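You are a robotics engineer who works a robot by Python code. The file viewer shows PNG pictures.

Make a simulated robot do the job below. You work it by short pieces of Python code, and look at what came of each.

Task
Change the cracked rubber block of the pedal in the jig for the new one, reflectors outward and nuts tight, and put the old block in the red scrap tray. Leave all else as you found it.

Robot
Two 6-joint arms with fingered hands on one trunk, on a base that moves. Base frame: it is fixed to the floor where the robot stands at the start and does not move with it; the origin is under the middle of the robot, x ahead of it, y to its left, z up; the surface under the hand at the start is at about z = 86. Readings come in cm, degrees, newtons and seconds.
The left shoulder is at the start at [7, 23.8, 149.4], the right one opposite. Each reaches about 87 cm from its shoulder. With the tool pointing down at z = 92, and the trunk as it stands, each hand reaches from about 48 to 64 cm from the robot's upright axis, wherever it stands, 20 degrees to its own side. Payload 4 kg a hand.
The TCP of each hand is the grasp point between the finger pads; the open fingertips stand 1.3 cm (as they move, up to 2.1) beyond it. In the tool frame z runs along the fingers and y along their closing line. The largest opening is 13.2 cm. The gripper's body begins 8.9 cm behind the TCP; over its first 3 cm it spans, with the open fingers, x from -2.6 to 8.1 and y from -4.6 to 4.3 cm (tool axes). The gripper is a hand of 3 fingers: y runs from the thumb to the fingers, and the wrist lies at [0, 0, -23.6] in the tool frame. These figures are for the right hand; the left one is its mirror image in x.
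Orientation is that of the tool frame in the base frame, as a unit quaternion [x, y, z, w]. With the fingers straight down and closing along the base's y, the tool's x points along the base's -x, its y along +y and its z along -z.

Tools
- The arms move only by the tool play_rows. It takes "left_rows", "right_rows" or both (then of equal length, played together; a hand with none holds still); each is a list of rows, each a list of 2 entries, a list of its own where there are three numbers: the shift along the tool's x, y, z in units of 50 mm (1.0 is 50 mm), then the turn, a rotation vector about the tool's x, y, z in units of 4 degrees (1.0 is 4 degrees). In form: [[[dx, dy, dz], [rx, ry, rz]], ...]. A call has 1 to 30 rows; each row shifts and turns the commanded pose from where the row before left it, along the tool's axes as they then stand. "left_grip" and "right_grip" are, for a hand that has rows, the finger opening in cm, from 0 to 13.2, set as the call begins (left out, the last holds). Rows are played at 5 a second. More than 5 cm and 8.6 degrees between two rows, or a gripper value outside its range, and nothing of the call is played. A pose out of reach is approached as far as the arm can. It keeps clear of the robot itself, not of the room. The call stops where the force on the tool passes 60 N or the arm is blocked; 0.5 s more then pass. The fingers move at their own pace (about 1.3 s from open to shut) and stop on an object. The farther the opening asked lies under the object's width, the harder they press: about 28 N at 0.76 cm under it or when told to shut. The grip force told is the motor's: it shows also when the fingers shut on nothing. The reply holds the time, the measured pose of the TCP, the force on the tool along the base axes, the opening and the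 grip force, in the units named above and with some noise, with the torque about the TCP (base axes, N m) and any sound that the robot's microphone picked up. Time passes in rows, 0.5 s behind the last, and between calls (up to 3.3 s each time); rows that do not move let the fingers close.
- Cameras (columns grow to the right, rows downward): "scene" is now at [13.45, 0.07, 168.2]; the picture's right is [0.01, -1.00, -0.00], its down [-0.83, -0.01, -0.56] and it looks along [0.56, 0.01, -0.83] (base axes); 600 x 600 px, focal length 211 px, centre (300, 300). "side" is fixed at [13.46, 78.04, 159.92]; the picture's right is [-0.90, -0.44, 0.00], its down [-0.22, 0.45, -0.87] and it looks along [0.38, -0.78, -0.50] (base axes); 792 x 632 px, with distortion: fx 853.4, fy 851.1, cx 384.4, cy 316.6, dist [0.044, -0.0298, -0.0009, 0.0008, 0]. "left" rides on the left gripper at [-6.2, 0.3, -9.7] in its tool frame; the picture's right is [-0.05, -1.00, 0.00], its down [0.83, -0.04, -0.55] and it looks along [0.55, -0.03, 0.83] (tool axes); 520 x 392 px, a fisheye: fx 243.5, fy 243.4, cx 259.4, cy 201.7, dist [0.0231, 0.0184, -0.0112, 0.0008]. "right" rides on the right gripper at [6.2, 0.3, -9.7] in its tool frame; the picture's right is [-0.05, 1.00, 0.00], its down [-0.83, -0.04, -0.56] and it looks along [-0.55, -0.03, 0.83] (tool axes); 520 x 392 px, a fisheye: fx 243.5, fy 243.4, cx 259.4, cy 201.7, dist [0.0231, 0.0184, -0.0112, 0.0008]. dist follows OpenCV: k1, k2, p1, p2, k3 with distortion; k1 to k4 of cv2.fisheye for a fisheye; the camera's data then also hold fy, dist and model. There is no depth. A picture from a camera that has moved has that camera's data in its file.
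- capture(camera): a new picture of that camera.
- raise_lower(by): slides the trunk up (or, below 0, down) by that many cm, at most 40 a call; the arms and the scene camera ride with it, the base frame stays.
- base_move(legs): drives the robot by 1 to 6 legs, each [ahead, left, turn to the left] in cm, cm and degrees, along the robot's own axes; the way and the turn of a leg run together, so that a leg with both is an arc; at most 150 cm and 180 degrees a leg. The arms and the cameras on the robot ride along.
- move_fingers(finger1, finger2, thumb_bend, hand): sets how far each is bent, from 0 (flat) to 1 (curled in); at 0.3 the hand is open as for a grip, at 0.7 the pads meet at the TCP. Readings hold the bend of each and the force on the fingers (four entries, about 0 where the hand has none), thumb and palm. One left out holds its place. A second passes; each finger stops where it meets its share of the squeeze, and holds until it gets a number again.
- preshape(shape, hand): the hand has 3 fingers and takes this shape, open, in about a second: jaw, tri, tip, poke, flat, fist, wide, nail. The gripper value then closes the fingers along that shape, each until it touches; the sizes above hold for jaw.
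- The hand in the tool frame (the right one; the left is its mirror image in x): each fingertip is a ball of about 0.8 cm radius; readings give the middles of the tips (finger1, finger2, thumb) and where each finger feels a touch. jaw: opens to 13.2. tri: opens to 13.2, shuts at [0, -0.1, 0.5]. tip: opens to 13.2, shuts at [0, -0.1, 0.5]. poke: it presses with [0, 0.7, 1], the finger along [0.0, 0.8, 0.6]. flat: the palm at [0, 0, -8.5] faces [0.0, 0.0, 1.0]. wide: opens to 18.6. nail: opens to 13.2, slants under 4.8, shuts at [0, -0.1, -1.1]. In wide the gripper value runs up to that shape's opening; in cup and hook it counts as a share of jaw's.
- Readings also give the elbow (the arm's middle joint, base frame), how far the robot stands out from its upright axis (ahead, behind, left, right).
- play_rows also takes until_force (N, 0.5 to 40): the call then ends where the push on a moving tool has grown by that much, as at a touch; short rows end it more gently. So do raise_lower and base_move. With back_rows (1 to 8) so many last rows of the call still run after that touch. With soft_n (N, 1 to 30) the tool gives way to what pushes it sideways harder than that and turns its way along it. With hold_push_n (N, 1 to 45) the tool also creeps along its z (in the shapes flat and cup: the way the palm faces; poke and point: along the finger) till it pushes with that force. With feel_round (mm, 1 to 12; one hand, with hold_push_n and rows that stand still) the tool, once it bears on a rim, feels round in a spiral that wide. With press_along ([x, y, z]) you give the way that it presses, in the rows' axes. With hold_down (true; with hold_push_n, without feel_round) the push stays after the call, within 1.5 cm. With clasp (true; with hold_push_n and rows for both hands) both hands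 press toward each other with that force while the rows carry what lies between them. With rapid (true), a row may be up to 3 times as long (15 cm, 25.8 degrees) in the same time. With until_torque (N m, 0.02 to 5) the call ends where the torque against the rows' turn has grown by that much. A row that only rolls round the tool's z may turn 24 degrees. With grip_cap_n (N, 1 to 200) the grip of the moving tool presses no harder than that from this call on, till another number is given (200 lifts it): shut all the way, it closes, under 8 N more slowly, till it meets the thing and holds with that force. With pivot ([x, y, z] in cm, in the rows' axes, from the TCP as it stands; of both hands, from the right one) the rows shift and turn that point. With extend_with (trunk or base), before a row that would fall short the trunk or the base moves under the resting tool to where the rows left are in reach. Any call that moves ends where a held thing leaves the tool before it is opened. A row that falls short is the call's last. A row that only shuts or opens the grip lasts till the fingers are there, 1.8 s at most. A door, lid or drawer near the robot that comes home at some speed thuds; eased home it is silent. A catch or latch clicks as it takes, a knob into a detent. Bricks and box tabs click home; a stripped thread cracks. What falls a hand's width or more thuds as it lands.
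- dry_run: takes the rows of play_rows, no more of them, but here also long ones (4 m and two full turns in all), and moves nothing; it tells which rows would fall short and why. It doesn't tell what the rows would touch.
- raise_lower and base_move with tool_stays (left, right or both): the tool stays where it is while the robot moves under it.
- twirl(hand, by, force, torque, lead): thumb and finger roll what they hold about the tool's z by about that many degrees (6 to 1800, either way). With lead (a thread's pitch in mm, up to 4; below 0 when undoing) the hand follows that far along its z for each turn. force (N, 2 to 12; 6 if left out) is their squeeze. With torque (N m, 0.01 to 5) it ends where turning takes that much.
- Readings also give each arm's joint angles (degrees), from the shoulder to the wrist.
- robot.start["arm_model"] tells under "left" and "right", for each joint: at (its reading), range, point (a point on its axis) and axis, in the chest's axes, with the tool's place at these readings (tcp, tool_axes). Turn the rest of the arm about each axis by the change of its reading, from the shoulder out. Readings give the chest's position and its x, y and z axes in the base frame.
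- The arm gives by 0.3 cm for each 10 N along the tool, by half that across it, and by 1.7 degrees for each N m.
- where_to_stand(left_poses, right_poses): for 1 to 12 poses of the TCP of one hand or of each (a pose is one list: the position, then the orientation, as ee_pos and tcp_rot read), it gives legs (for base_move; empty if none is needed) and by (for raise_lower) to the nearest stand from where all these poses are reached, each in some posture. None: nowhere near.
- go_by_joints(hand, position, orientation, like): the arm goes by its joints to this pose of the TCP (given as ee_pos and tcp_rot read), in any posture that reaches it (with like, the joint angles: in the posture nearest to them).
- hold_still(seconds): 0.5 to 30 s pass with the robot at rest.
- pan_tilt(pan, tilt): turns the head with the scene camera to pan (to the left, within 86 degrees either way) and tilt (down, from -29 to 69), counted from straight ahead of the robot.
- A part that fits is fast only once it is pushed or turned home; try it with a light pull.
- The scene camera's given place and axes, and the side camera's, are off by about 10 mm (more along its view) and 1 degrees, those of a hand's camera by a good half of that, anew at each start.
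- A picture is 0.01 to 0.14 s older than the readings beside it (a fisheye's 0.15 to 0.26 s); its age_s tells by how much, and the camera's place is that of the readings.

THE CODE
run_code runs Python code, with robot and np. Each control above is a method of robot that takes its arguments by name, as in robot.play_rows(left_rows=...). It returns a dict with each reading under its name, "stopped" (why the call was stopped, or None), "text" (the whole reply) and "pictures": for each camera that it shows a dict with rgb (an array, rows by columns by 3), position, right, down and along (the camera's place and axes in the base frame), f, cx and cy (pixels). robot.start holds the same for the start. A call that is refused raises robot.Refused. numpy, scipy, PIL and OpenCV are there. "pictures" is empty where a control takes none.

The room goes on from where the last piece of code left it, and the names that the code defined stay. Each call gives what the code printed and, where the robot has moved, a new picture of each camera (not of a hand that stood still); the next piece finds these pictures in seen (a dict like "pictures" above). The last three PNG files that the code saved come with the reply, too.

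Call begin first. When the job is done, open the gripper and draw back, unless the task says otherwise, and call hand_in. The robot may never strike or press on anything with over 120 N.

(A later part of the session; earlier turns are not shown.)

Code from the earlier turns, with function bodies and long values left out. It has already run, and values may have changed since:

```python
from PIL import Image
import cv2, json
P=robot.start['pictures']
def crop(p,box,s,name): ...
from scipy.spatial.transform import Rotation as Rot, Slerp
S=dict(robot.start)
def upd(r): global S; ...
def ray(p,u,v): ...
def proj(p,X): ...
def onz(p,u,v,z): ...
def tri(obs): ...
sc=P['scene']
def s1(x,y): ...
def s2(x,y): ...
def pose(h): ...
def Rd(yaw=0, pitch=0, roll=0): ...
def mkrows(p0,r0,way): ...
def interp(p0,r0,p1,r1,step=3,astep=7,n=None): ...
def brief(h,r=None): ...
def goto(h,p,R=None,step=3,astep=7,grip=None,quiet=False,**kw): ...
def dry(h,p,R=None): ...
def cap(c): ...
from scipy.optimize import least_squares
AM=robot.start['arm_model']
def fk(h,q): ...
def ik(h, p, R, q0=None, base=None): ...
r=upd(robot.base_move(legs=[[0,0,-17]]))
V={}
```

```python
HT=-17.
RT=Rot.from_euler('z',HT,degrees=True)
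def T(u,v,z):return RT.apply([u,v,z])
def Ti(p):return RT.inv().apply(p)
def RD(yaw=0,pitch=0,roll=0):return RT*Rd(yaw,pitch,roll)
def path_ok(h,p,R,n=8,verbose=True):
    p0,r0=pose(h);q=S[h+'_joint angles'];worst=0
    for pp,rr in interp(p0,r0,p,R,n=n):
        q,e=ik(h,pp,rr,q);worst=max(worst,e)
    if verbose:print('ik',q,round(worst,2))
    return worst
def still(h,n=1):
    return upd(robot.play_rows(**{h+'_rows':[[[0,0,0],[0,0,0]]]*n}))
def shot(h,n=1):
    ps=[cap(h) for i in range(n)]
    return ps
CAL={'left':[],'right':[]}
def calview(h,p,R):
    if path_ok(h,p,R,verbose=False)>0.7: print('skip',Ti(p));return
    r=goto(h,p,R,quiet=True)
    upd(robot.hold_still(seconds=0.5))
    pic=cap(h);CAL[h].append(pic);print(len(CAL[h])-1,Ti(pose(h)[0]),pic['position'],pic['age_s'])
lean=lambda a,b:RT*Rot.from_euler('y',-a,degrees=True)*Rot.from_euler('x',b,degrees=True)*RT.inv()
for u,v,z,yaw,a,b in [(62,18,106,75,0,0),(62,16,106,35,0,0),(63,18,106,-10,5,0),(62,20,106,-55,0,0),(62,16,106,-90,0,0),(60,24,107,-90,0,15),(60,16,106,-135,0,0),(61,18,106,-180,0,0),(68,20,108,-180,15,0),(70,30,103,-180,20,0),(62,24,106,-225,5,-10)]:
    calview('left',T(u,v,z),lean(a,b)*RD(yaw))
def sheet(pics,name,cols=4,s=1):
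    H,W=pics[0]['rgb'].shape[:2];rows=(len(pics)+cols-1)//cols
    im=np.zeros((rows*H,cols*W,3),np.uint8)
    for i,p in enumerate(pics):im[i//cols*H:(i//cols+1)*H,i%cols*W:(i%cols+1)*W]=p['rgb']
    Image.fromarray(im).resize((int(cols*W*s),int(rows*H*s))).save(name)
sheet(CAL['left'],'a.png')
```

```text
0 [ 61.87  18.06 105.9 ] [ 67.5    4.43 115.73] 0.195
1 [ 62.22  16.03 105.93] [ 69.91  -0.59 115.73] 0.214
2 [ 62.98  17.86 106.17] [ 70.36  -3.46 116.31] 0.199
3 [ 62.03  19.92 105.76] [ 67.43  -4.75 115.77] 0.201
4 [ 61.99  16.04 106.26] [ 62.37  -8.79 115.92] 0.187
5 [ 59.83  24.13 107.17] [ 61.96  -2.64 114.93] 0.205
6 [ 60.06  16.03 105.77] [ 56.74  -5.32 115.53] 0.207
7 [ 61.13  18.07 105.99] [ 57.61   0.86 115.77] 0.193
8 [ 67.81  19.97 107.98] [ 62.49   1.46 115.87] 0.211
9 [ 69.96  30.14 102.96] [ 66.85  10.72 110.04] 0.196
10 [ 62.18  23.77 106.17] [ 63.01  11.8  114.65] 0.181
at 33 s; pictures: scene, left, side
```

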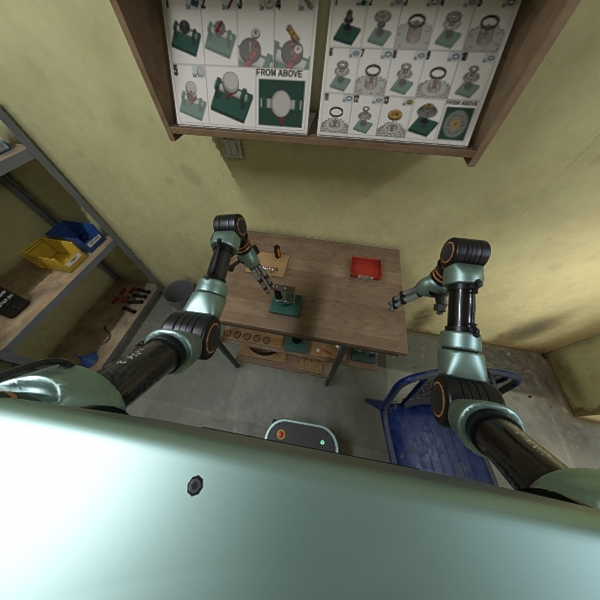

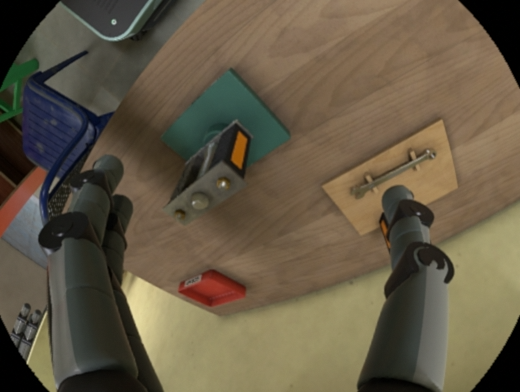

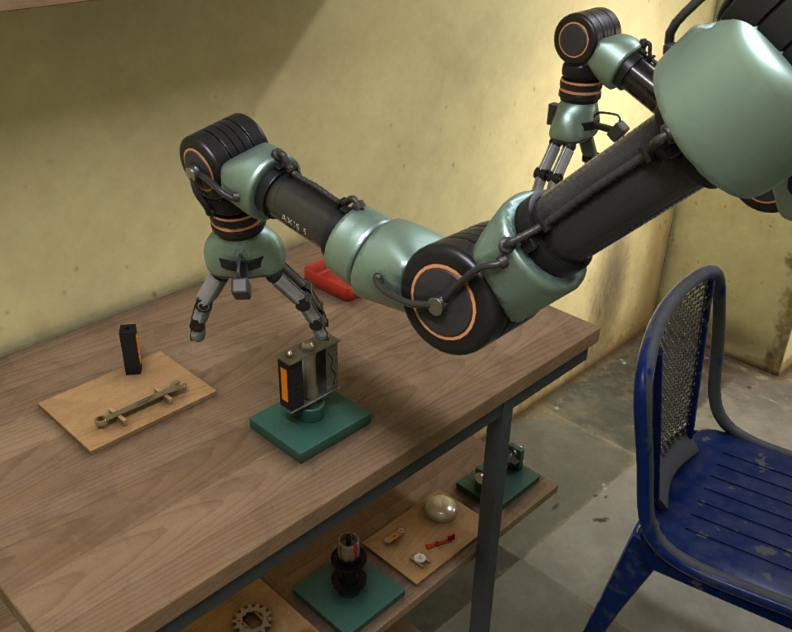

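```python
L=[]
for i in range(6):
    upd(robot.hold_still(seconds=0.5));p,R=pose('left');c=cap('left')
    print(np.round(Ti(p),3),np.round(S['left_tcp_rot'],4).tolist(),c['position'].tolist(),c['along'].tolist(),S['left_joint angles'])
import os;print(os.getcwd(),os.listdir('.'))
sheet(CAL['left'][:6],'s1.png',3);sheet(CAL['left'][6:],'s2.png',3)
```

```text
[ 62.2   23.79 106.17] [0.851, -0.516, 0.06, 0.076] [63.03, 11.81, 114.65] [0.3038, -0.6273, -0.7171] [36.7, 5.0, 0.0, 65.9, 14.5, -98.0, -135.6]
[ 62.2   23.79 106.17] [0.851, -0.516, 0.06, 0.076] [63.03, 11.81, 114.65] [0.3039, -0.6272, -0.7171] [36.7, 5.0, 0.0, 65.9, 14.5, -98.0, -135.6]
[ 62.2   23.77 106.17] [0.851, -0.516, 0.06, 0.076] [63.03, 11.81, 114.65] [0.3039, -0.6273, -0.7171] [36.7, 5.0, 0.0, 65.9, 14.5, -98.0, -135.6]
[ 62.2   23.77 106.17] [0.851, -0.516, 0.06, 0.076] [63.03, 11.8, 114.65] [0.3038, -0.6273, -0.7171] [36.7, 5.0, 0.0, 65.9, 14.5, -98.0, -135.6]
[ 62.2   23.77 106.17] [0.851, -0.516, 0.06, 0.076] [63.03, 11.8, 114.65] [0.3038, -0.6273, -0.7171] [36.7, 5.0, 0.0, 65.9, 14.5, -98.0, -135.6]
[ 62.2   23.77 106.17] [0.851, -0.516, 0.06, 0.076] [63.03, 11.8, 114.65] [0.3038, -0.6273, -0.7171] [36.7, 5.0, 0.0, 65.9, 14.5, -98.0, -135.6]
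/workdir/runs/start0 ['now.json', '.link', '.new', 'a.png', '.mark', 'c.png', '.shown', 'printed.txt', 'pics', 'b.png']
at 36 s; pictures: scene, side, s1.png, s2.png
```

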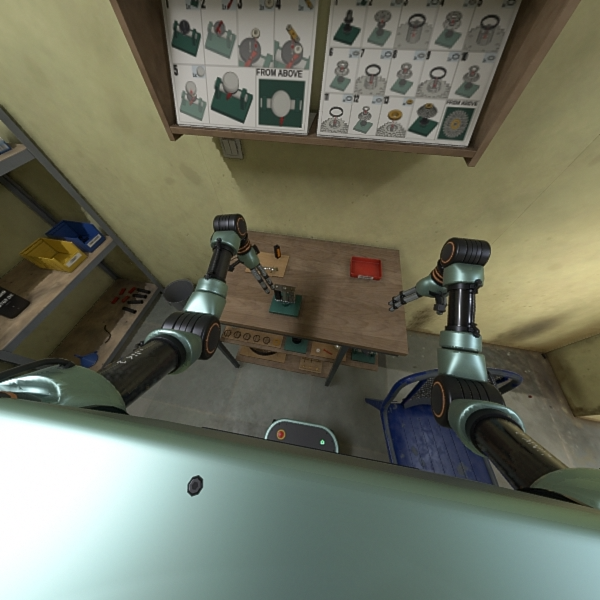

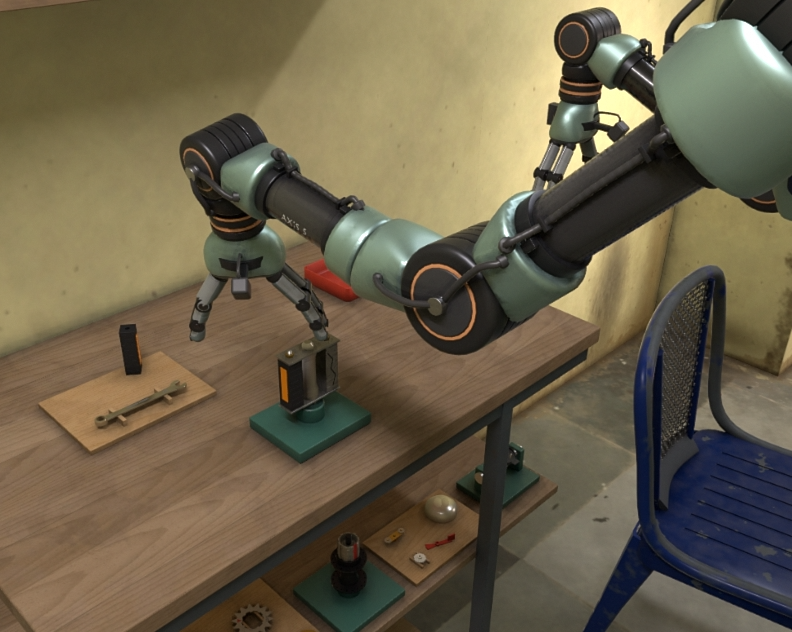

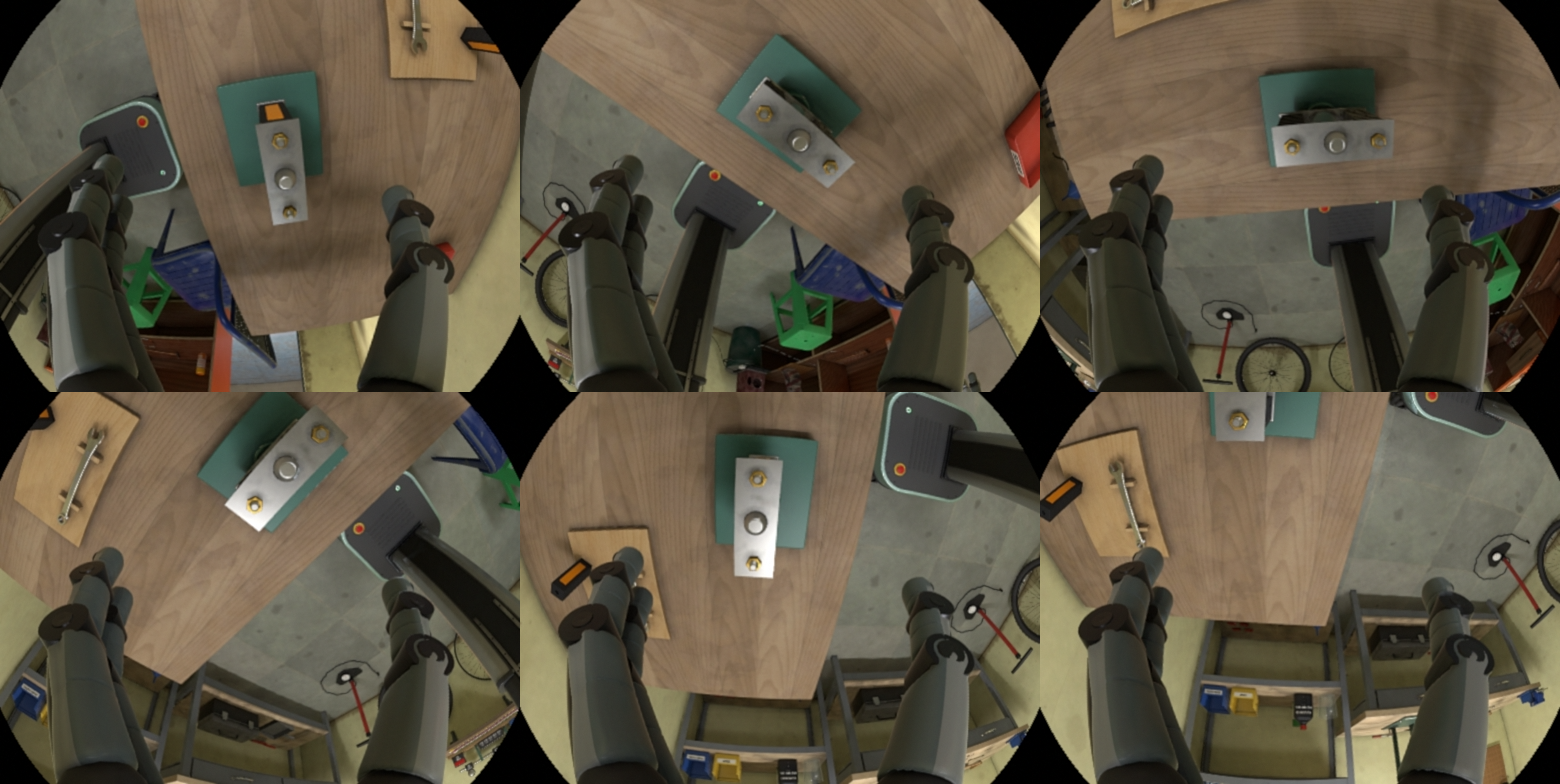

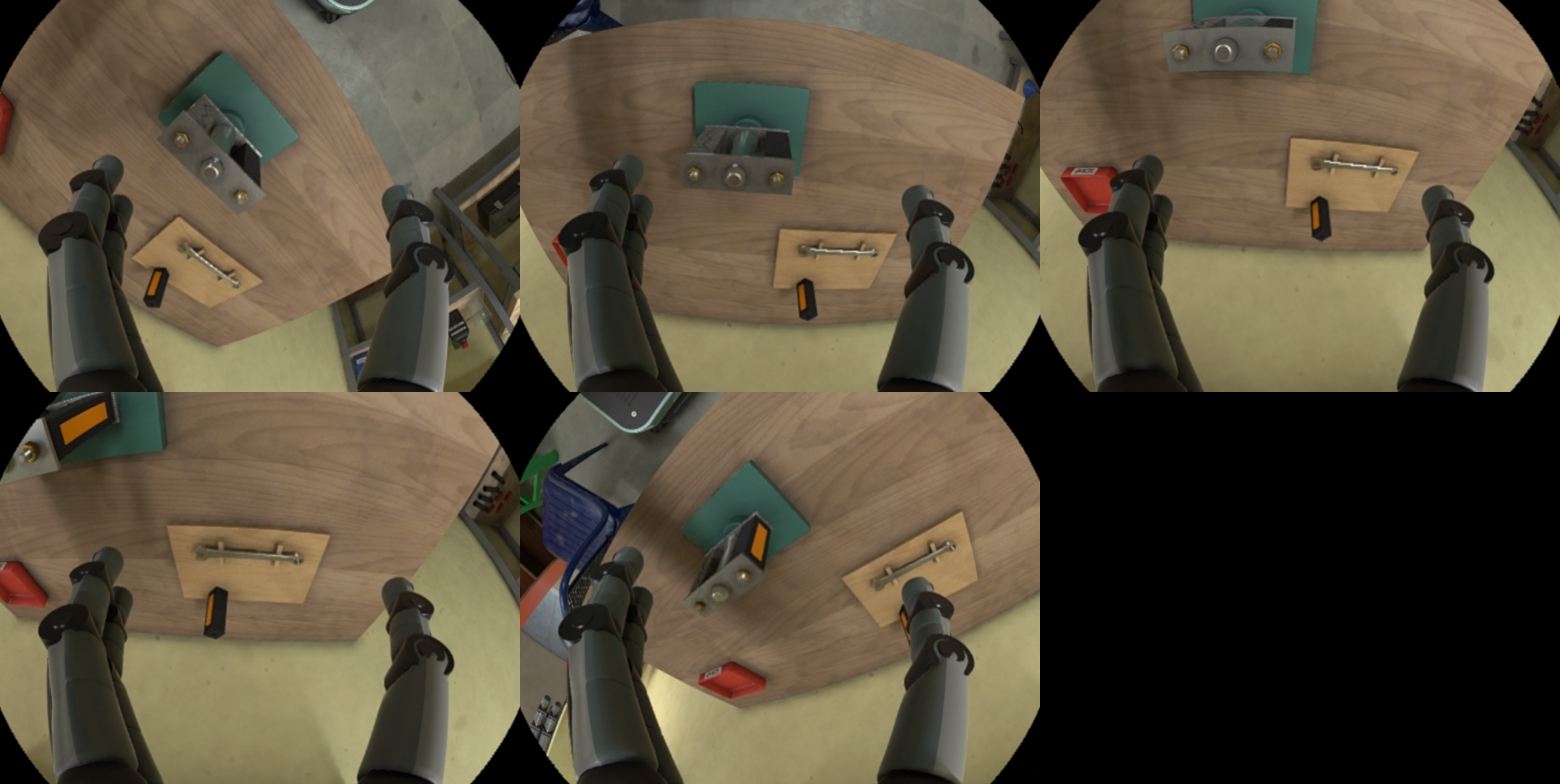

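```python
def rays_cam(p,uv):
    uv=np.atleast_2d(uv).astype(float)
    x=(uv[:,0]-p['cx'])/p['f'];y=(uv[:,1]-p['cy'])/p['fy'];td=np.maximum(np.hypot(x,y),1e-9);k=p['dist'];t=td.copy()
    for i in range(8):
        t-=(t*(1+k[0]*t**2+k[1]*t**4+k[2]*t**6+k[3]*t**8)-td)/(1+3*k[0]*t**2+5*k[1]*t**4+7*k[2]*t**6+9*k[3]*t**8)
    return np.stack([np.sin(t)*x/td,np.sin(t)*y/td,np.cos(t)],1)
def corr(p,x):
    C=np.stack([p['right'],p['down'],p['along']],1)
    C2=C@Rot.from_rotvec(np.radians(x[:3])).as_matrix()
    q=dict(p);q['position']=np.array(p['position'])+C@x[3:6];q['right'],q['down'],q['along']=C2.T
    return q
def warp(p,z,u0,u1,v0,v1,res,img=None,interp=cv2.INTER_CUBIC):
    # top view: up = +u, left = +v
    us=np.arange(u1,u0,-res);vs=np.arange(v1,v0,-res)
    U,Vv=np.meshgrid(us,vs,indexing='ij')
    X=RT.apply(np.stack([U.ravel(),Vv.ravel(),np.full(U.size,z)],1))
    uv=proj(p,X).reshape(*U.shape,2).astype(np.float32)
    if img is None:img=np.asarray(p['rgb']).astype(np.uint8)
    return cv2.remap(img,uv[...,0],uv[...,1],interp),uv
def woodmask(p):
    im=np.asarray(p['rgb']).astype(np.float32);im=cv2.GaussianBlur(im,(0,0),1)
    r,g,b=im[...,0],im[...,1],im[...,2]
    m=(r>g*1.12)&(r<g*1.45)&(g>b*1.08)&(g<b*1.42)&(r>60)
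    return cv2.erode(m.astype(np.uint8),np.ones((5,5),np.uint8))
def matches(pics,x,h,res=0.1,search=10,box=(53,100,-12,55)):
    W=[]
    for p in pics:
        q=corr(p,x);g=np.log(np.asarray(p['rgb']).astype(np.float32).mean(2)+5)
        w,uv=warp(q,h,*box,res,g);m,_=warp(q,h,*box,res,woodmask(p),cv2.INTER_NEAREST)
        us=np.arange(box[1],box[0],-res);vs=np.arange(box[3],box[2],-res)
        c=Ti(q['position']);dist=np.hypot(us[:,None]-c[0],vs[None,:]-c[1])
        m=m*(dist<1.1*(c[2]-h))
        w=cv2.GaussianBlur(w,(0,0),1.2)-cv2.GaussianBlur(w,(0,0),7)
        W.append((w,uv,m))
    out=[];R=22
    for i in range(len(W)):
      for j in range(i+1,len(W)):
        m=cv2.erode((W[i][2]*W[j][2]).astype(np.uint8),np.ones((2*R+9,2*R+9),np.uint8),borderValue=0)
        for a in range(R+search,m.shape[0]-R-search-1,22):
          for b in range(R+search,m.shape[1]-R-search-1,22):
            if not m[a,b]:continue
            t=W[i][0][a-R:a+R+1,b-R:b+R+1];s=W[j][0][a-R-search:a+R+search+1,b-R-search:b+R+search+1]
            c=cv2.matchTemplate(s,t,cv2.TM_CCOEFF_NORMED);k=np.unravel_index(c.argmax(),c.shape)
            if c.max()<0.6 or min(k)==0 or max(k)==2*search:continue
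            n=c[k[0]-1:k[0]+2,k[1]-1:k[1]+2]
            g=np.array([n[2,1]-n[0,1],n[1,2]-n[1,0]])/2
            H=-np.array([[n[2,1]+n[0,1]-2*n[1,1],(n[2,2]+n[0,0]-n[0,2]-n[2,0])/4],[0,n[1,2]+n[1,0]-2*n[1,1]]]);H[1,0]=H[0,1]
            if np.linalg.eigvalsh(H)[0]<=1e-4:continue
            d=np.linalg.solve(H,g)
            if abs(d).max()>1.5:continue
            d=d+np.array(k)-search
            X=T(box[1]-(a+d[0])*res,box[3]-(b+d[1])*res,h)
            out.append((i,j,W[i][1][a,b].astype(float),proj(corr(pics[j],x),X)[0],np.linalg.cholesky(H).T))
    return out
def fit(pics,M,x0,h0):
    I=np.array([m[0] for m in M]);J=np.array([m[1] for m in M])
    di=rays_cam(pics[0],np.array([m[2] for m in M]));dj=rays_cam(pics[0],np.array([m[3] for m in M]));Ls=np.array([m[4] for m in M])
    def f(y):
        qs=[corr(p,y) for p in pics];C=np.array([np.stack([q['right'],q['down'],q['along']],1) for q in qs]);O=np.array([q['position'] for q in qs])
        def hit(I,d):
            d=np.einsum('nij,nj->ni',C[I],d);return O[I]+d*((y[6]-O[I][:,2])/d[:,2])[:,None]
        e=RT.inv().apply(hit(I,di)-hit(J,dj))[:,:2]*10
        return np.r_[np.einsum('nij,nj->ni',Ls,e).ravel()/0.08,y[:3]/0.7,y[3:6]/0.6]
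    s=least_squares(f,np.r_[x0,h0],loss='cauchy')
    cov=np.linalg.inv(s.jac.T@s.jac)
    print(len(M),np.round(s.x,3).tolist(),'med',np.median(abs(s.fun)).round(2),'sd',np.round(np.sqrt(np.diag(cov)),3).tolist())
    return s.x[:6],s.x[6]
x=np.zeros(6);h=86.
for search in (14,8,4):
    M=matches(CAL['left'],x,h,search=search);x,h=fit(CAL['left'],M,x,h)
XC={'left':x};ZT=h
ims=[warp(corr(p,x),h,50,100,-5,50,0.1)[0] for p in CAL['left']]
Image.fromarray(np.median(ims,0).astype(np.uint8)).save('t1.png')
```

```text
1916 [-0.05, 1.136, 0.275, -0.137, -0.135, 0.468, 85.923] med 1.46 sd [0.012, 0.014, 0.01, 0.009, 0.01, 0.008, 0.021]
2067 [-0.073, 1.156, 0.295, -0.147, -0.136, 0.451, 85.961] med 1.42 sd [0.011, 0.011, 0.009, 0.007, 0.01, 0.007, 0.02]
2121 [-0.077, 1.159, 0.302, -0.152, -0.134, 0.447, 85.973] med 1.43 sd [0.011, 0.011, 0.009, 0.007, 0.009, 0.007, 0.019]
at 36 s; pictures: t1.png
```

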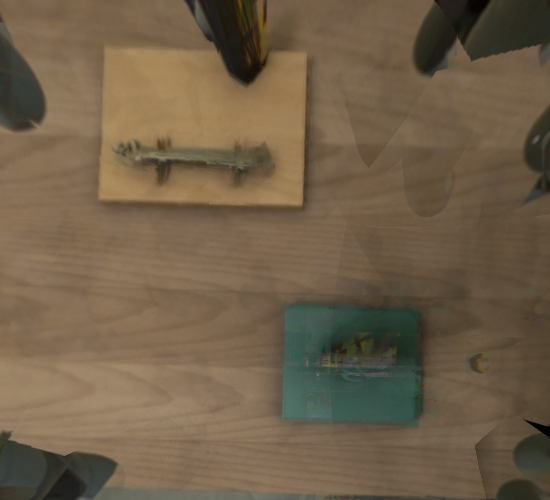

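```python
CL=[corr(p,XC['left']) for p in CAL['left']]
X,e=tri([(CL[0],279,139),(CL[1],764-520,113),(CL[2],1292-1040,146),(CL[3],254,503-392),(CL[4],754-520,564-392),(CL[6],240,197),(CL[7],777-520,179),(CL[10],743-520,576-392)]);print(Ti(X),e)
X,e=tri([(CL[0],289,212),(CL[1],829-520,166),(CL[2],1379-1040,140),(CL[3],320,433-392),(CL[4],758-520,478-392),(CL[6],181,139),(CL[7],694-520,174),(CL[10],701-520,606-392)]);print(Ti(X),e)
X,e=tri([(CL[0],256,124),(CL[1],747-520,112),(CL[2],1276-1040,166),(CL[3],262,531-392),(CL[4],773-520,578-392),(CL[7],793-520,161)]);print(Ti(X),e)
def gridwarp(p,z,box,res,tick=1.0,lab=None):
    w=warp(p,z,*box,res)[0].copy()
    for u in np.arange(np.ceil(box[0]/tick)*tick,box[1],tick):
        y=int(round((box[1]-u)/res));cv2.line(w,(0,y),(8,y),(0,255,255),1);cv2.putText(w,'%g'%u,(9,y+4),0,.35,(0,255,255))
        for v in np.arange(np.ceil(box[2]/tick)*tick,box[3],tick):
            xx=int(round((box[3]-v)/res));cv2.circle(w,(xx,y),1,(0,255,255),-1)
    for v in np.arange(np.ceil(box[2]/tick)*tick,box[3],tick):
        xx=int(round((box[3]-v)/res));cv2.line(w,(xx,0),(xx,8),(0,255,255),1);cv2.putText(w,'%g'%v,(xx-8,20),0,.35,(0,255,255))
    if lab is not None:cv2.putText(w,str(lab),(w.shape[1]-40,w.shape[0]-8),0,.6,(255,0,0),2)
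    return w
def tile(ims,name,cols=2):
    H=max(i.shape[0] for i in ims);W=max(i.shape[1] for i in ims);rows=(len(ims)+cols-1)//cols
    im=np.zeros((rows*H,cols*W,3),np.uint8)
    for i,p in enumerate(ims):im[i//cols*H:i//cols*H+p.shape[0],i%cols*W:i%cols*W+p.shape[1]]=p
    Image.fromarray(im).save(name)
zp=Ti(X)[2]
tile([gridwarp(CL[i],zp,(61,66,9.5,20.5),0.02,lab=i) for i in (0,1,2,3,4,6,7,8)],'t2.png',2)
```

```text
[63.59 18.2  99.37] [0.07, 0.06, 0.09, 0.07, 0.1, 0.02, 0.03, 0.03]
[63.39 11.97 99.3 ] [0.15, 0.19, 0.06, 0.06, 0.07, 0.05, 0.14, 0.14]
[62.25 19.4  99.08] [0.04, 0.67, 0.21, 0.31, 0.25, 0.16]
at 36 s; pictures: t2.png
```

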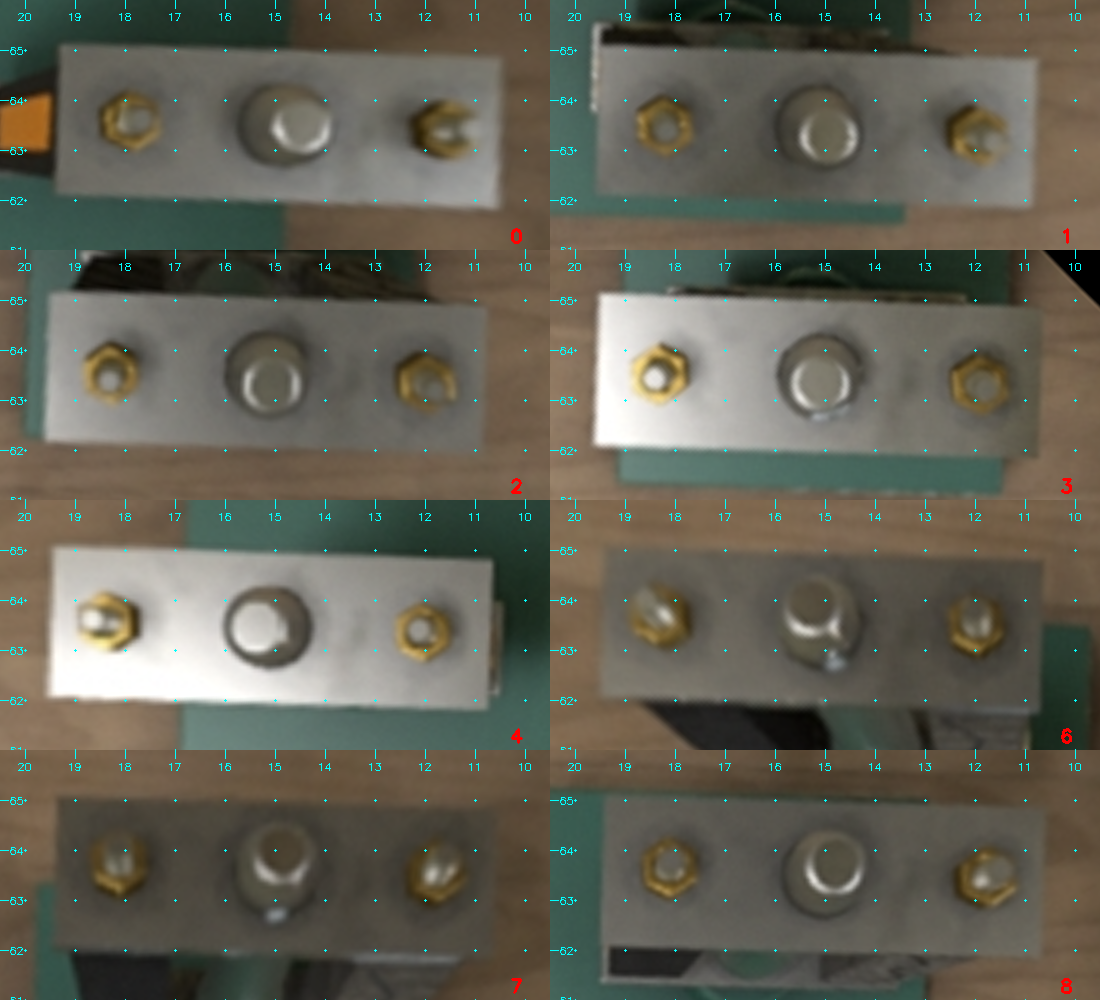

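```python
s=cap('scene')
crop(s,(190,290,520,470),4,'t1.png')
for n,uv,z in [('leg R',(327,385),0),('leg L',(238,366),0),('chair leg',(366,400),0),('chair2',(386,420),45),('low board',(290,368),15),('low board',(290,368),25),('base front',(303,419),25),('base r',(338,440),25),('base l',(266,432),25),('edge',(300,334),86)]:
    print(n,Ti(onz(s,*uv,z)))
for i,pts in [(0,[(182,150),(135,98),(140,194)]),(4,[(879-520,470-392),(925-520,503-392)])]:
    for uv in pts:print(i,uv,Ti(onz(CL[i],*uv,25)))
print(Ti(onz(CL[0],171,209,0)),Ti(onz(V['l1'],169,203,0)))
tile([gridwarp(CL[i],87.6,(80,89,20,41),0.025,lab=i) for i in (3,5,8,9)],'t2.png',2)
for hd in (0,8,12):
  for vb in (4,8,12):
    for cz in (125,135):
        b=T(20,vb,0);q,e=ik('left',T(84.3,31.5,87.6),RD(90),q0=[40,0,0,50,0,-90,160],base=(b[0],b[1],HT+hd,cz));print(hd,vb,cz,q,round(e,2))
```

```text
leg R [ 55.32 -12.     0.  ]
leg L [57.48 59.51  0.  ]
chair leg [ 49.83 -41.13   0.  ]
chair2 [ 32.37 -39.78  45.  ]
low board [58.67 16.75 15.  ]
low board [55.72 15.75 25.  ]
base front [27.45  2.12 25.  ]
base r [ 20.61 -19.12  25.  ]
base l [17.3  22.06 25.  ]
edge [52.7   8.31 86.  ]
0 (182, 150) [26.88 -4.62 25.  ]
0 (135, 98) [15.17 21.36 25.  ]
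0 (140, 194) [ -1.18 -19.97  25.  ]
4 (359, 78) [23.23 13.71 25.  ]
4 (405, 111) [-0.4  23.15 25.  ]
[ -3.59 -46.49   0.  ] [ -5.85 -46.67   0.  ]
0 4 125 [  50.65    4.52    0.     51.81    3.18 -103.17  172.  ] 1.88
0 4 135 [ 53.29   4.54   0.    28.5    4.52 -82.81 172.  ] 1.54
0 8 125 [  49.67    0.43    0.     53.84    0.48 -103.75  172.  ] 2.79
0 8 135 [ 53.15   1.48   0.    28.82   3.9  -82.98 172.  ] 2.55
0 12 125 [  48.48   -3.8     0.     55.97   -2.52 -103.9   172.  ] 3.67
0 12 135 [ 53.16  -1.58   0.    28.67   3.31 -82.61 172.  ] 3.55
8 4 125 [ 59.67  -4.57   0.    34.86  -1.37 -94.41 172.  ] 1.44
8 4 135 [ 62.86  -3.74   0.    10.58   0.52 -71.12 172.  ] 1.82
8 8 125 [ 57.15  -8.13   0.    39.3   -3.08 -95.8  172.  ] 2.43
8 8 135 [ 62.9   -6.43   0.    10.08   0.95 -70.83 172.  ] 2.64
8 12 125 [ 54.76 -11.88   0.    43.15  -5.28 -96.48 172.  ] 3.41
8 12 135 [ 63.31  -9.08   0.     8.71   1.56 -69.71 172.  ] 3.59
12 4 125 [ 67.24  -8.38   0.    19.85  -1.67 -86.47 172.  ] 1.56
12 4 135 [ 62.27  -7.73   0.    11.78  -1.38 -69.67 172.  ] 2.67
12 8 125 [ 62.43 -11.79   0.    28.67  -3.33 -90.   172.  ] 2.55
12 8 135 [ 61.49 -10.41   0.    12.72  -1.19 -70.08 172.  ] 3.24
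12 12 125 [ 58.76 -15.4    0.    34.83  -5.48 -91.73 172.  ] 3.54
12 12 135 [ 60.48 -13.11   0.    13.95  -1.16 -70.25 172.  ] 4.05
at 36 s; pictures: t1.png, t2.png
```

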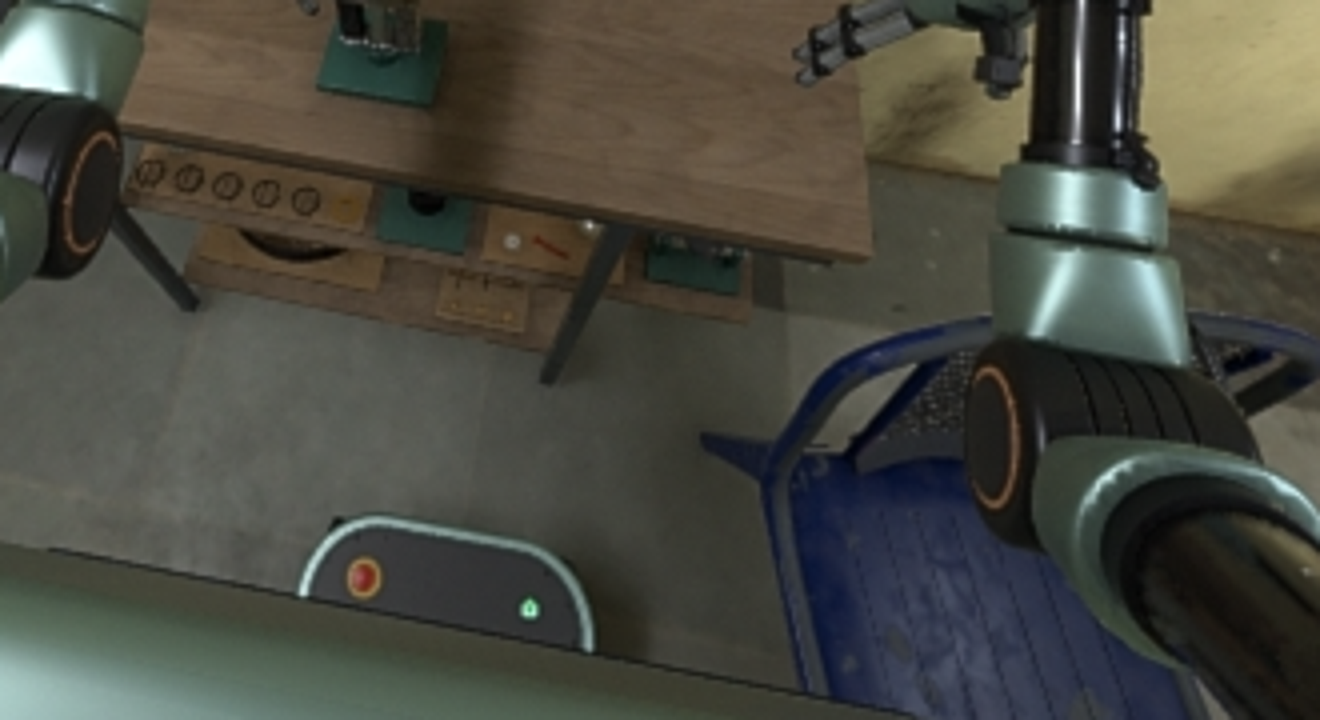

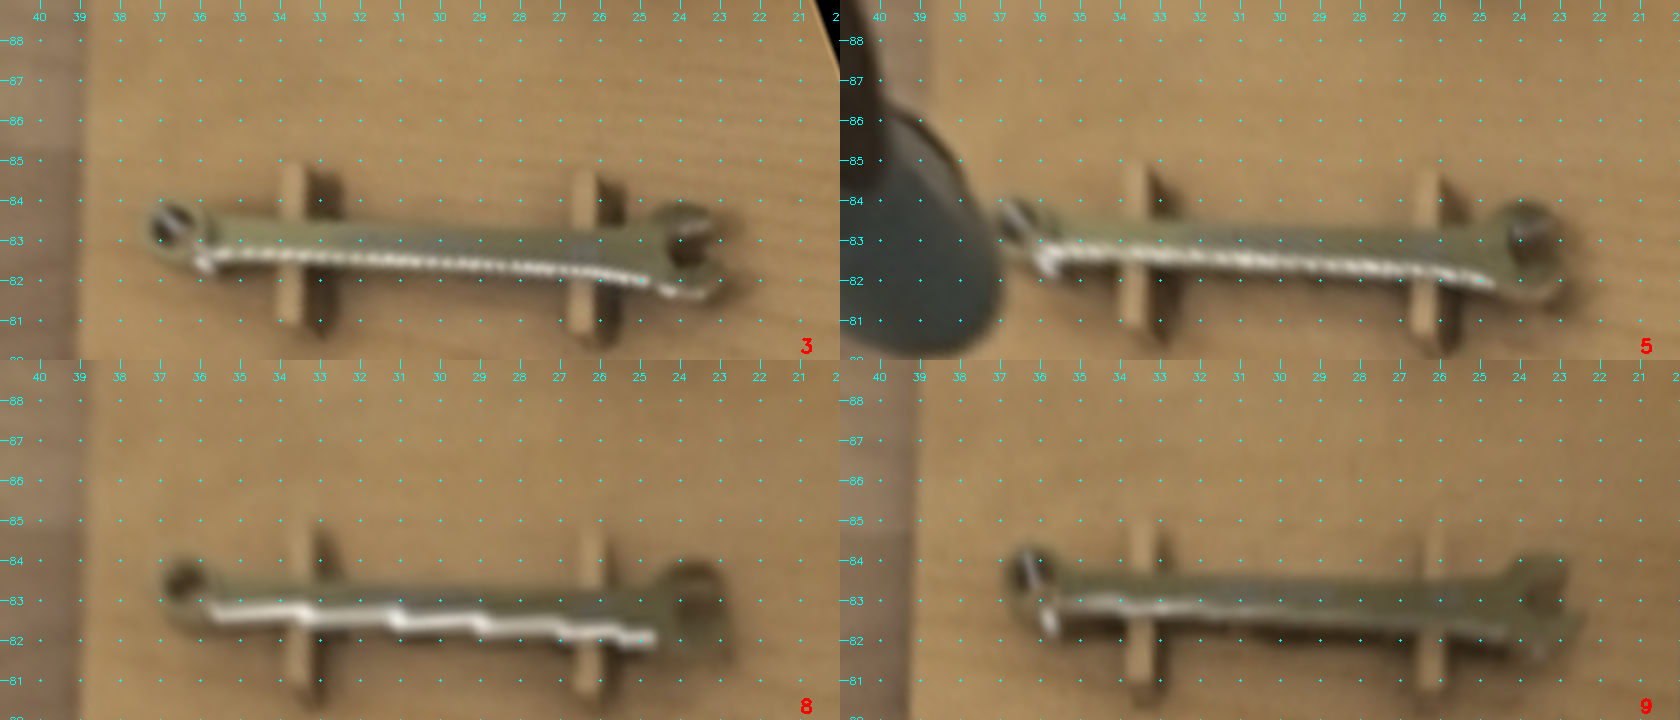

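```python
def basepose():
    x,y,hd=S['robot x, y, heading'];p=Ti([x,y,0]);return p[0],p[1],hd-HT
def drive(u,v,hd,**kw):
    u0,v0,h0=basepose()
    if abs(hd-h0)>1.5:
        r=upd(robot.base_move(legs=[[0,0,float(hd-h0)]],**kw))
        if r['stopped']:print('STOP',r['stopped']);return r
        u0,v0,h0=basepose()
    d=Rot.from_euler('z',-h0,degrees=True).apply([u-u0,v-v0,0])
    r=upd(robot.base_move(legs=[[float(d[0]),float(d[1]),0]],**kw))
    print('base',np.array(basepose()),r['stopped'],'chest',S['chest position'])
    return r
def yawto(h,p,y0,y1,pitch=0):
    n=int(np.ceil(abs(y1-y0)/120))
    for i in range(1,n+1):
        r=goto(h,p,RD(y0+(y1-y0)*i/n,pitch),quiet=(i<n),astep=8)
path_ok('right',T(54,-30,120),RD(0,45))
goto('right',T(54,-30,120),RD(0,45))
goto('left',T(60,32,106),RD(-225))
yawto('left',T(60,32,106),-225,80)
drive(21,-6,0)
```

```text
ik [  2.03  24.03   0.   127.72  17.47 -82.5  -75.43] 0.0
right t 38.8 pos [ 42.72 -44.26 120.01] ypr [-16.58  44.96  -0.23] F [-0.2, 0.0, 0.0] T [-0.01, -0.01, 0.01] w 13.17 g 0.1 J [1.6, 24.6, 0.0, 128.8, 17.7, -82.9, -75.1]
  >> right joints allow a turn about the tool's z of: [240.0, -90.0]
left t 40.0 pos [ 66.78  13.18 106.18] ypr [117.99  -0.04  -0.16] F [1.2, -0.4, 0.0] T [-0.03, -0.02, -0.03] w 13.21 g 0.0 J [36.6, 10.1, 0.0, 65.8, 8.2, -102.4, -139.2]
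  >> left joints allow a turn about the tool's z of: [30.0, -310.0]
left t 49.0 pos [ 66.77  13.08 106.02] ypr [62.83  0.26 -0.02] F [1.0, 1.1, 0.1] T [0.04, 0.02, -0.03] w 13.21 g 0.1 J [36.9, 9.7, 0.0, 65.1, 7.7, -102.0, 165.6]
  >> left joints allow a turn about the tool's z of: [330.0, 0.0]
base [20.69 -5.62  0.2 ] None chest [18.46, -11.84, 149.41]
at 51 s; pictures: scene, right, left, side
```

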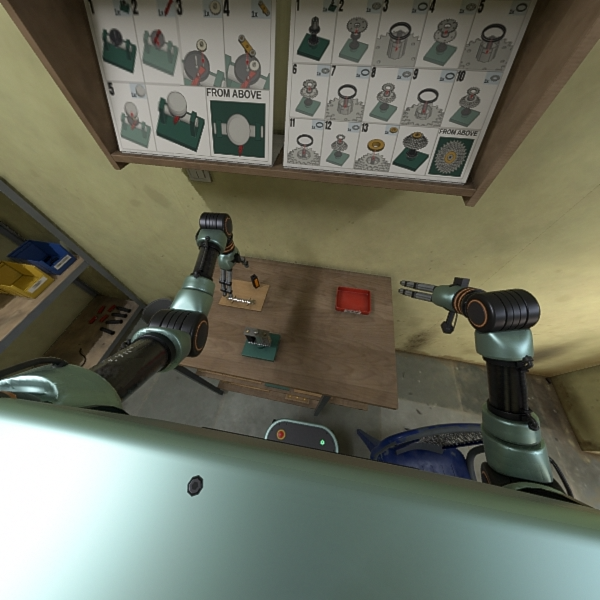

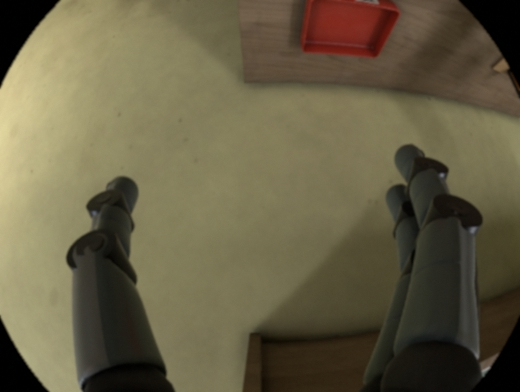

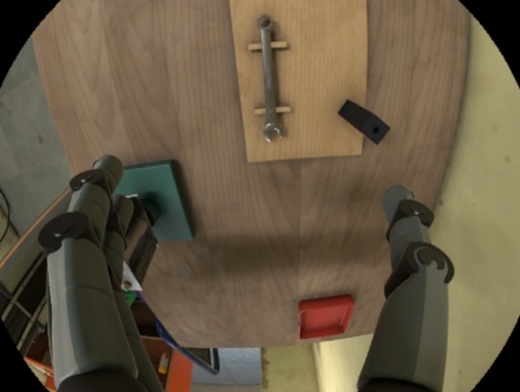

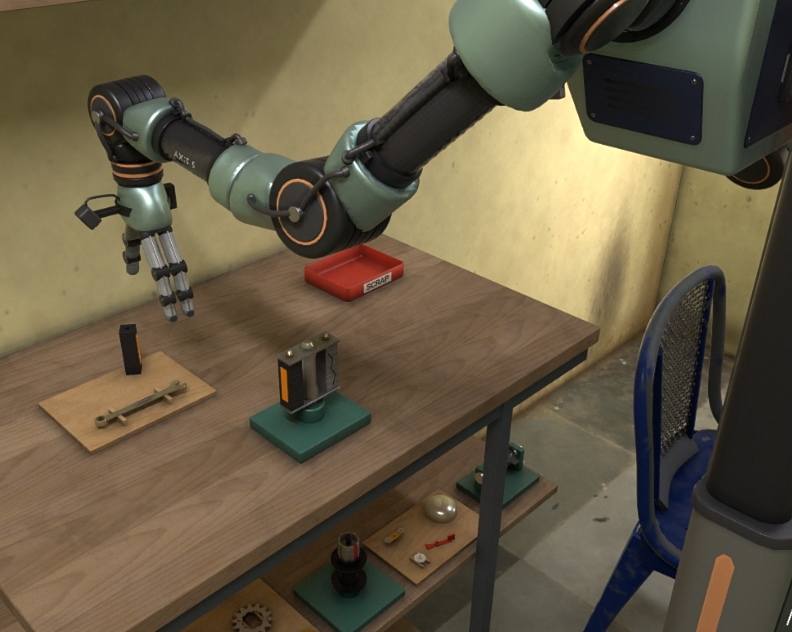

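```python
def elbow(h,q,cz=None):
    c=np.array(S['chest position']);C=np.array(S['chest axes']).T
    if cz:c[2]=cz
    return [Ti(c+C@p) for p in fk(h,q)[2]]
b=S['chest position']
for cz in (139,137,135):
    q,e=ik('left',T(83,30.4,87.6),RD(88),base=(b[0],b[1],HT+.2,cz));print(cz,q,round(e,2),elbow('left',q,cz)[3])
goto('left',T(82.5,30.4,106),RD(86),grip=3.5)
r=upd(robot.raise_lower(by=-6));brief('left',r);print(Ti(S['left_elbow']),Ti(S['right_elbow']))
W1=corr(cap('left'),XC['left'])
r=upd(robot.raise_lower(by=-6));brief('left',r);print(Ti(S['left_elbow']),Ti(S['right_elbow']))
goto('left',T(83,30.4,93),RD(88))
upd(robot.hold_still(seconds=.5))
W2=corr(cap('left'),XC['left'])
tile([gridwarp(w,87.6,(80,86,21,39),0.015) for w in (W1,W2)],'t2.png',1)
print(S['left_fingertips'])
```

```text
139 [ 49.52  11.54   0.    27.02   7.61 -77.38 167.28] 0.0 [ 53.52  24.28 120.9 ]
137 [ 46.84  11.95   0.    35.6    8.16 -83.29 168.04] 0.0 [ 52.61  24.5  117.74]
135 [ 45.52  12.33   0.    41.57   8.57 -87.95 168.6 ] 0.0 [ 52.13  24.71 115.2 ]
left t 52.2 pos [ 87.92   5.1  106.  ] ypr [68.9  -0.45 -0.25] F [-0.2, -0.1, -0.7] T [0.0, -0.01, -0.01] w 9.76 g 0.1 J [42.2, 14.1, 0.0, 55.1, 10.9, -97.7, 167.9]
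  >> left joints allow a turn about the tool's z of: [340.0, 0.0]
left t 53.6 pos [ 87.79   5.16 100.17] ypr [68.97 -0.29 -0.22] F [0.1, 0.3, 0.0] T [0.0, 0.04, -0.01] w 3.36 g 0.0 J [42.1, 14.1, 0.0, 55.2, 10.8, -97.6, 167.9]
[ 50.73  25.47 122.38] [ 31.57 -42.9  114.38]
left t 54.9 pos [87.75  5.14 94.1 ] ypr [68.97 -0.29 -0.22] F [-0.3, -0.1, -0.2] T [-0.02, -0.01, -0.01] w 3.44 g 0.0 J [42.1, 14.1, 0.0, 55.3, 10.9, -97.7, 167.9]
[ 50.83  25.8  116.51] [ 31.63 -42.92 108.56]
left t 55.6 pos [88.37  4.78 92.97] ypr [71.04  0.16  0.03] F [-0.2, -0.3, -0.2] T [-0.03, 0.03, 0.02] w 3.44 g 0.0 J [44.1, 13.2, 0.0, 49.9, 9.4, -94.5, 169.5]
  >> left joints allow a turn about the tool's z of: [340.0, 0.0]
[[-1.24, 2.52, 0.39], [1.13, 2.58, 0.5], [0.0, -2.68, 0.51]]
at 56 s; pictures: scene, right, left, side, t2.png
```

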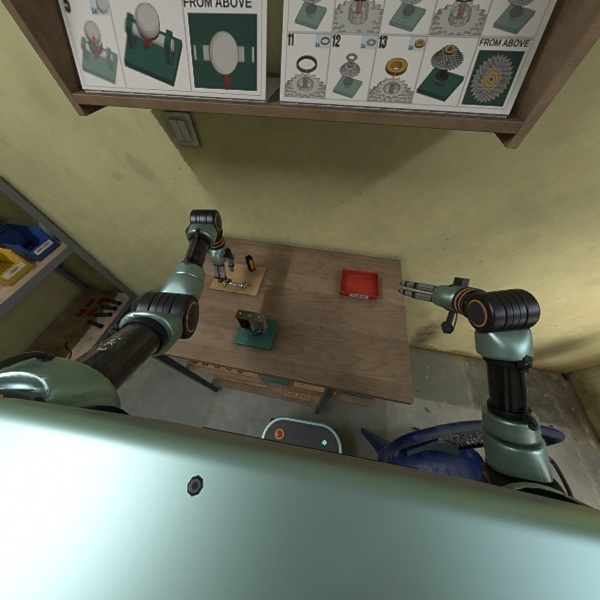

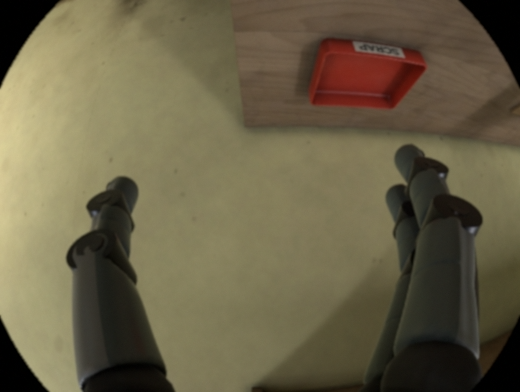

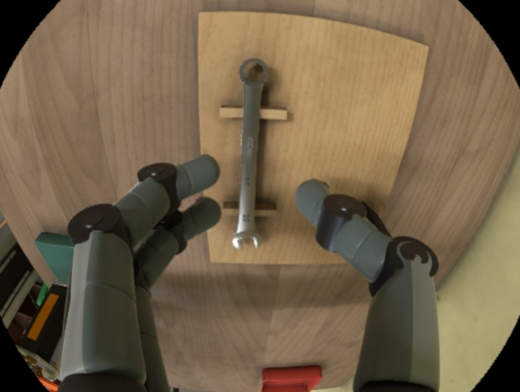

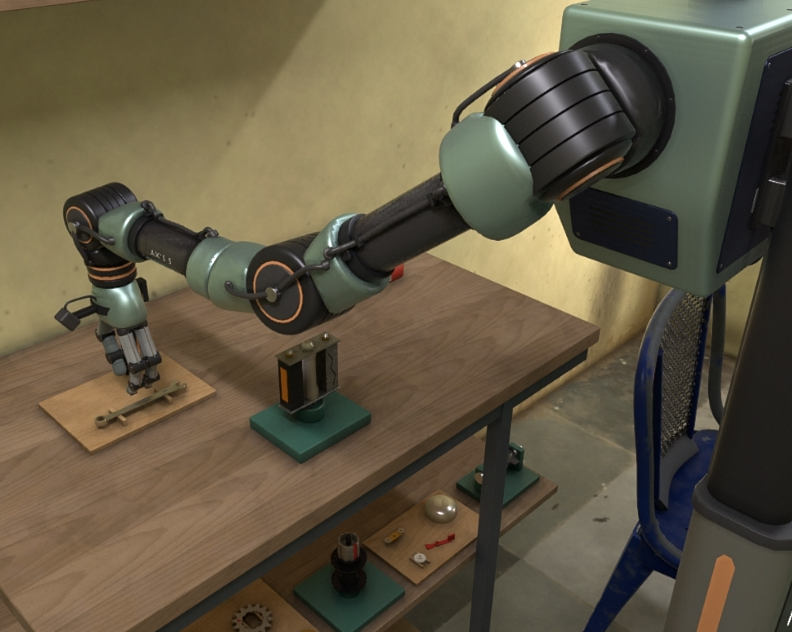

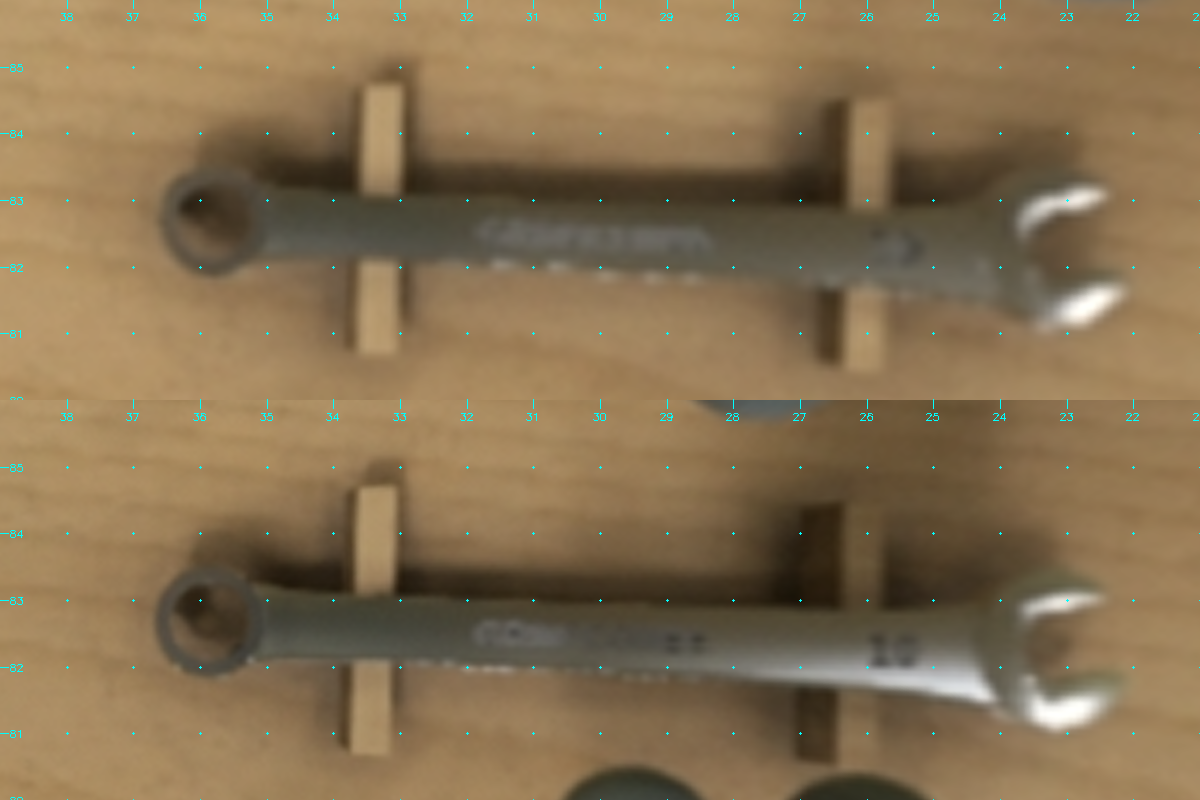

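```python
def bp(p,u,v,z): return (p,*proj(p,T(u,v,z))[0])
def tp(obs,n=''):
    X,e=tri(obs);print(n,Ti(X),e);return Ti(X)
tp([bp(W2,82.68,35.85,87.6),bp(W1,82.68,35.8,87.6),bp(CL[9],83.7,36.25,87.6),bp(CL[3],83.35,36.65,87.6),bp(CL[8],83.4,36.35,87.6)],'ring top')
tp([bp(W2,80.7,33.47,87.6),bp(W1,80.7,33.38,87.6),bp(CL[9],81.0,33.55,87.6),bp(CL[3],80.95,33.8,87.6)],'rest1 near')
tp([bp(W2,84.72,33.35,87.6),bp(W1,84.75,33.28,87.6),bp(CL[9],85.1,33.4,87.6),bp(CL[3],84.95,33.65,87.6)],'rest1 far')
for z in (86.5,):
    tile([gridwarp(w,z,(78,97,18,41),0.04) for w in (W1,W2,CL[9],CL[3])],'t2.png',2)
crop(seen['side'],(70,340,200,440),9,'t1.png')
```

```text
ring top [82.68 35.88 88.55] [0.02, 0.05, 0.08, 0.06, 0.1]
rest1 near [80.73 33.5  87.96] [0.05, 0.07, 0.04, 0.05]
rest1 far [84.69 33.38 87.97] [0.06, 0.04, 0.04, 0.02]
at 56 s; pictures: t2.png, t1.png
```

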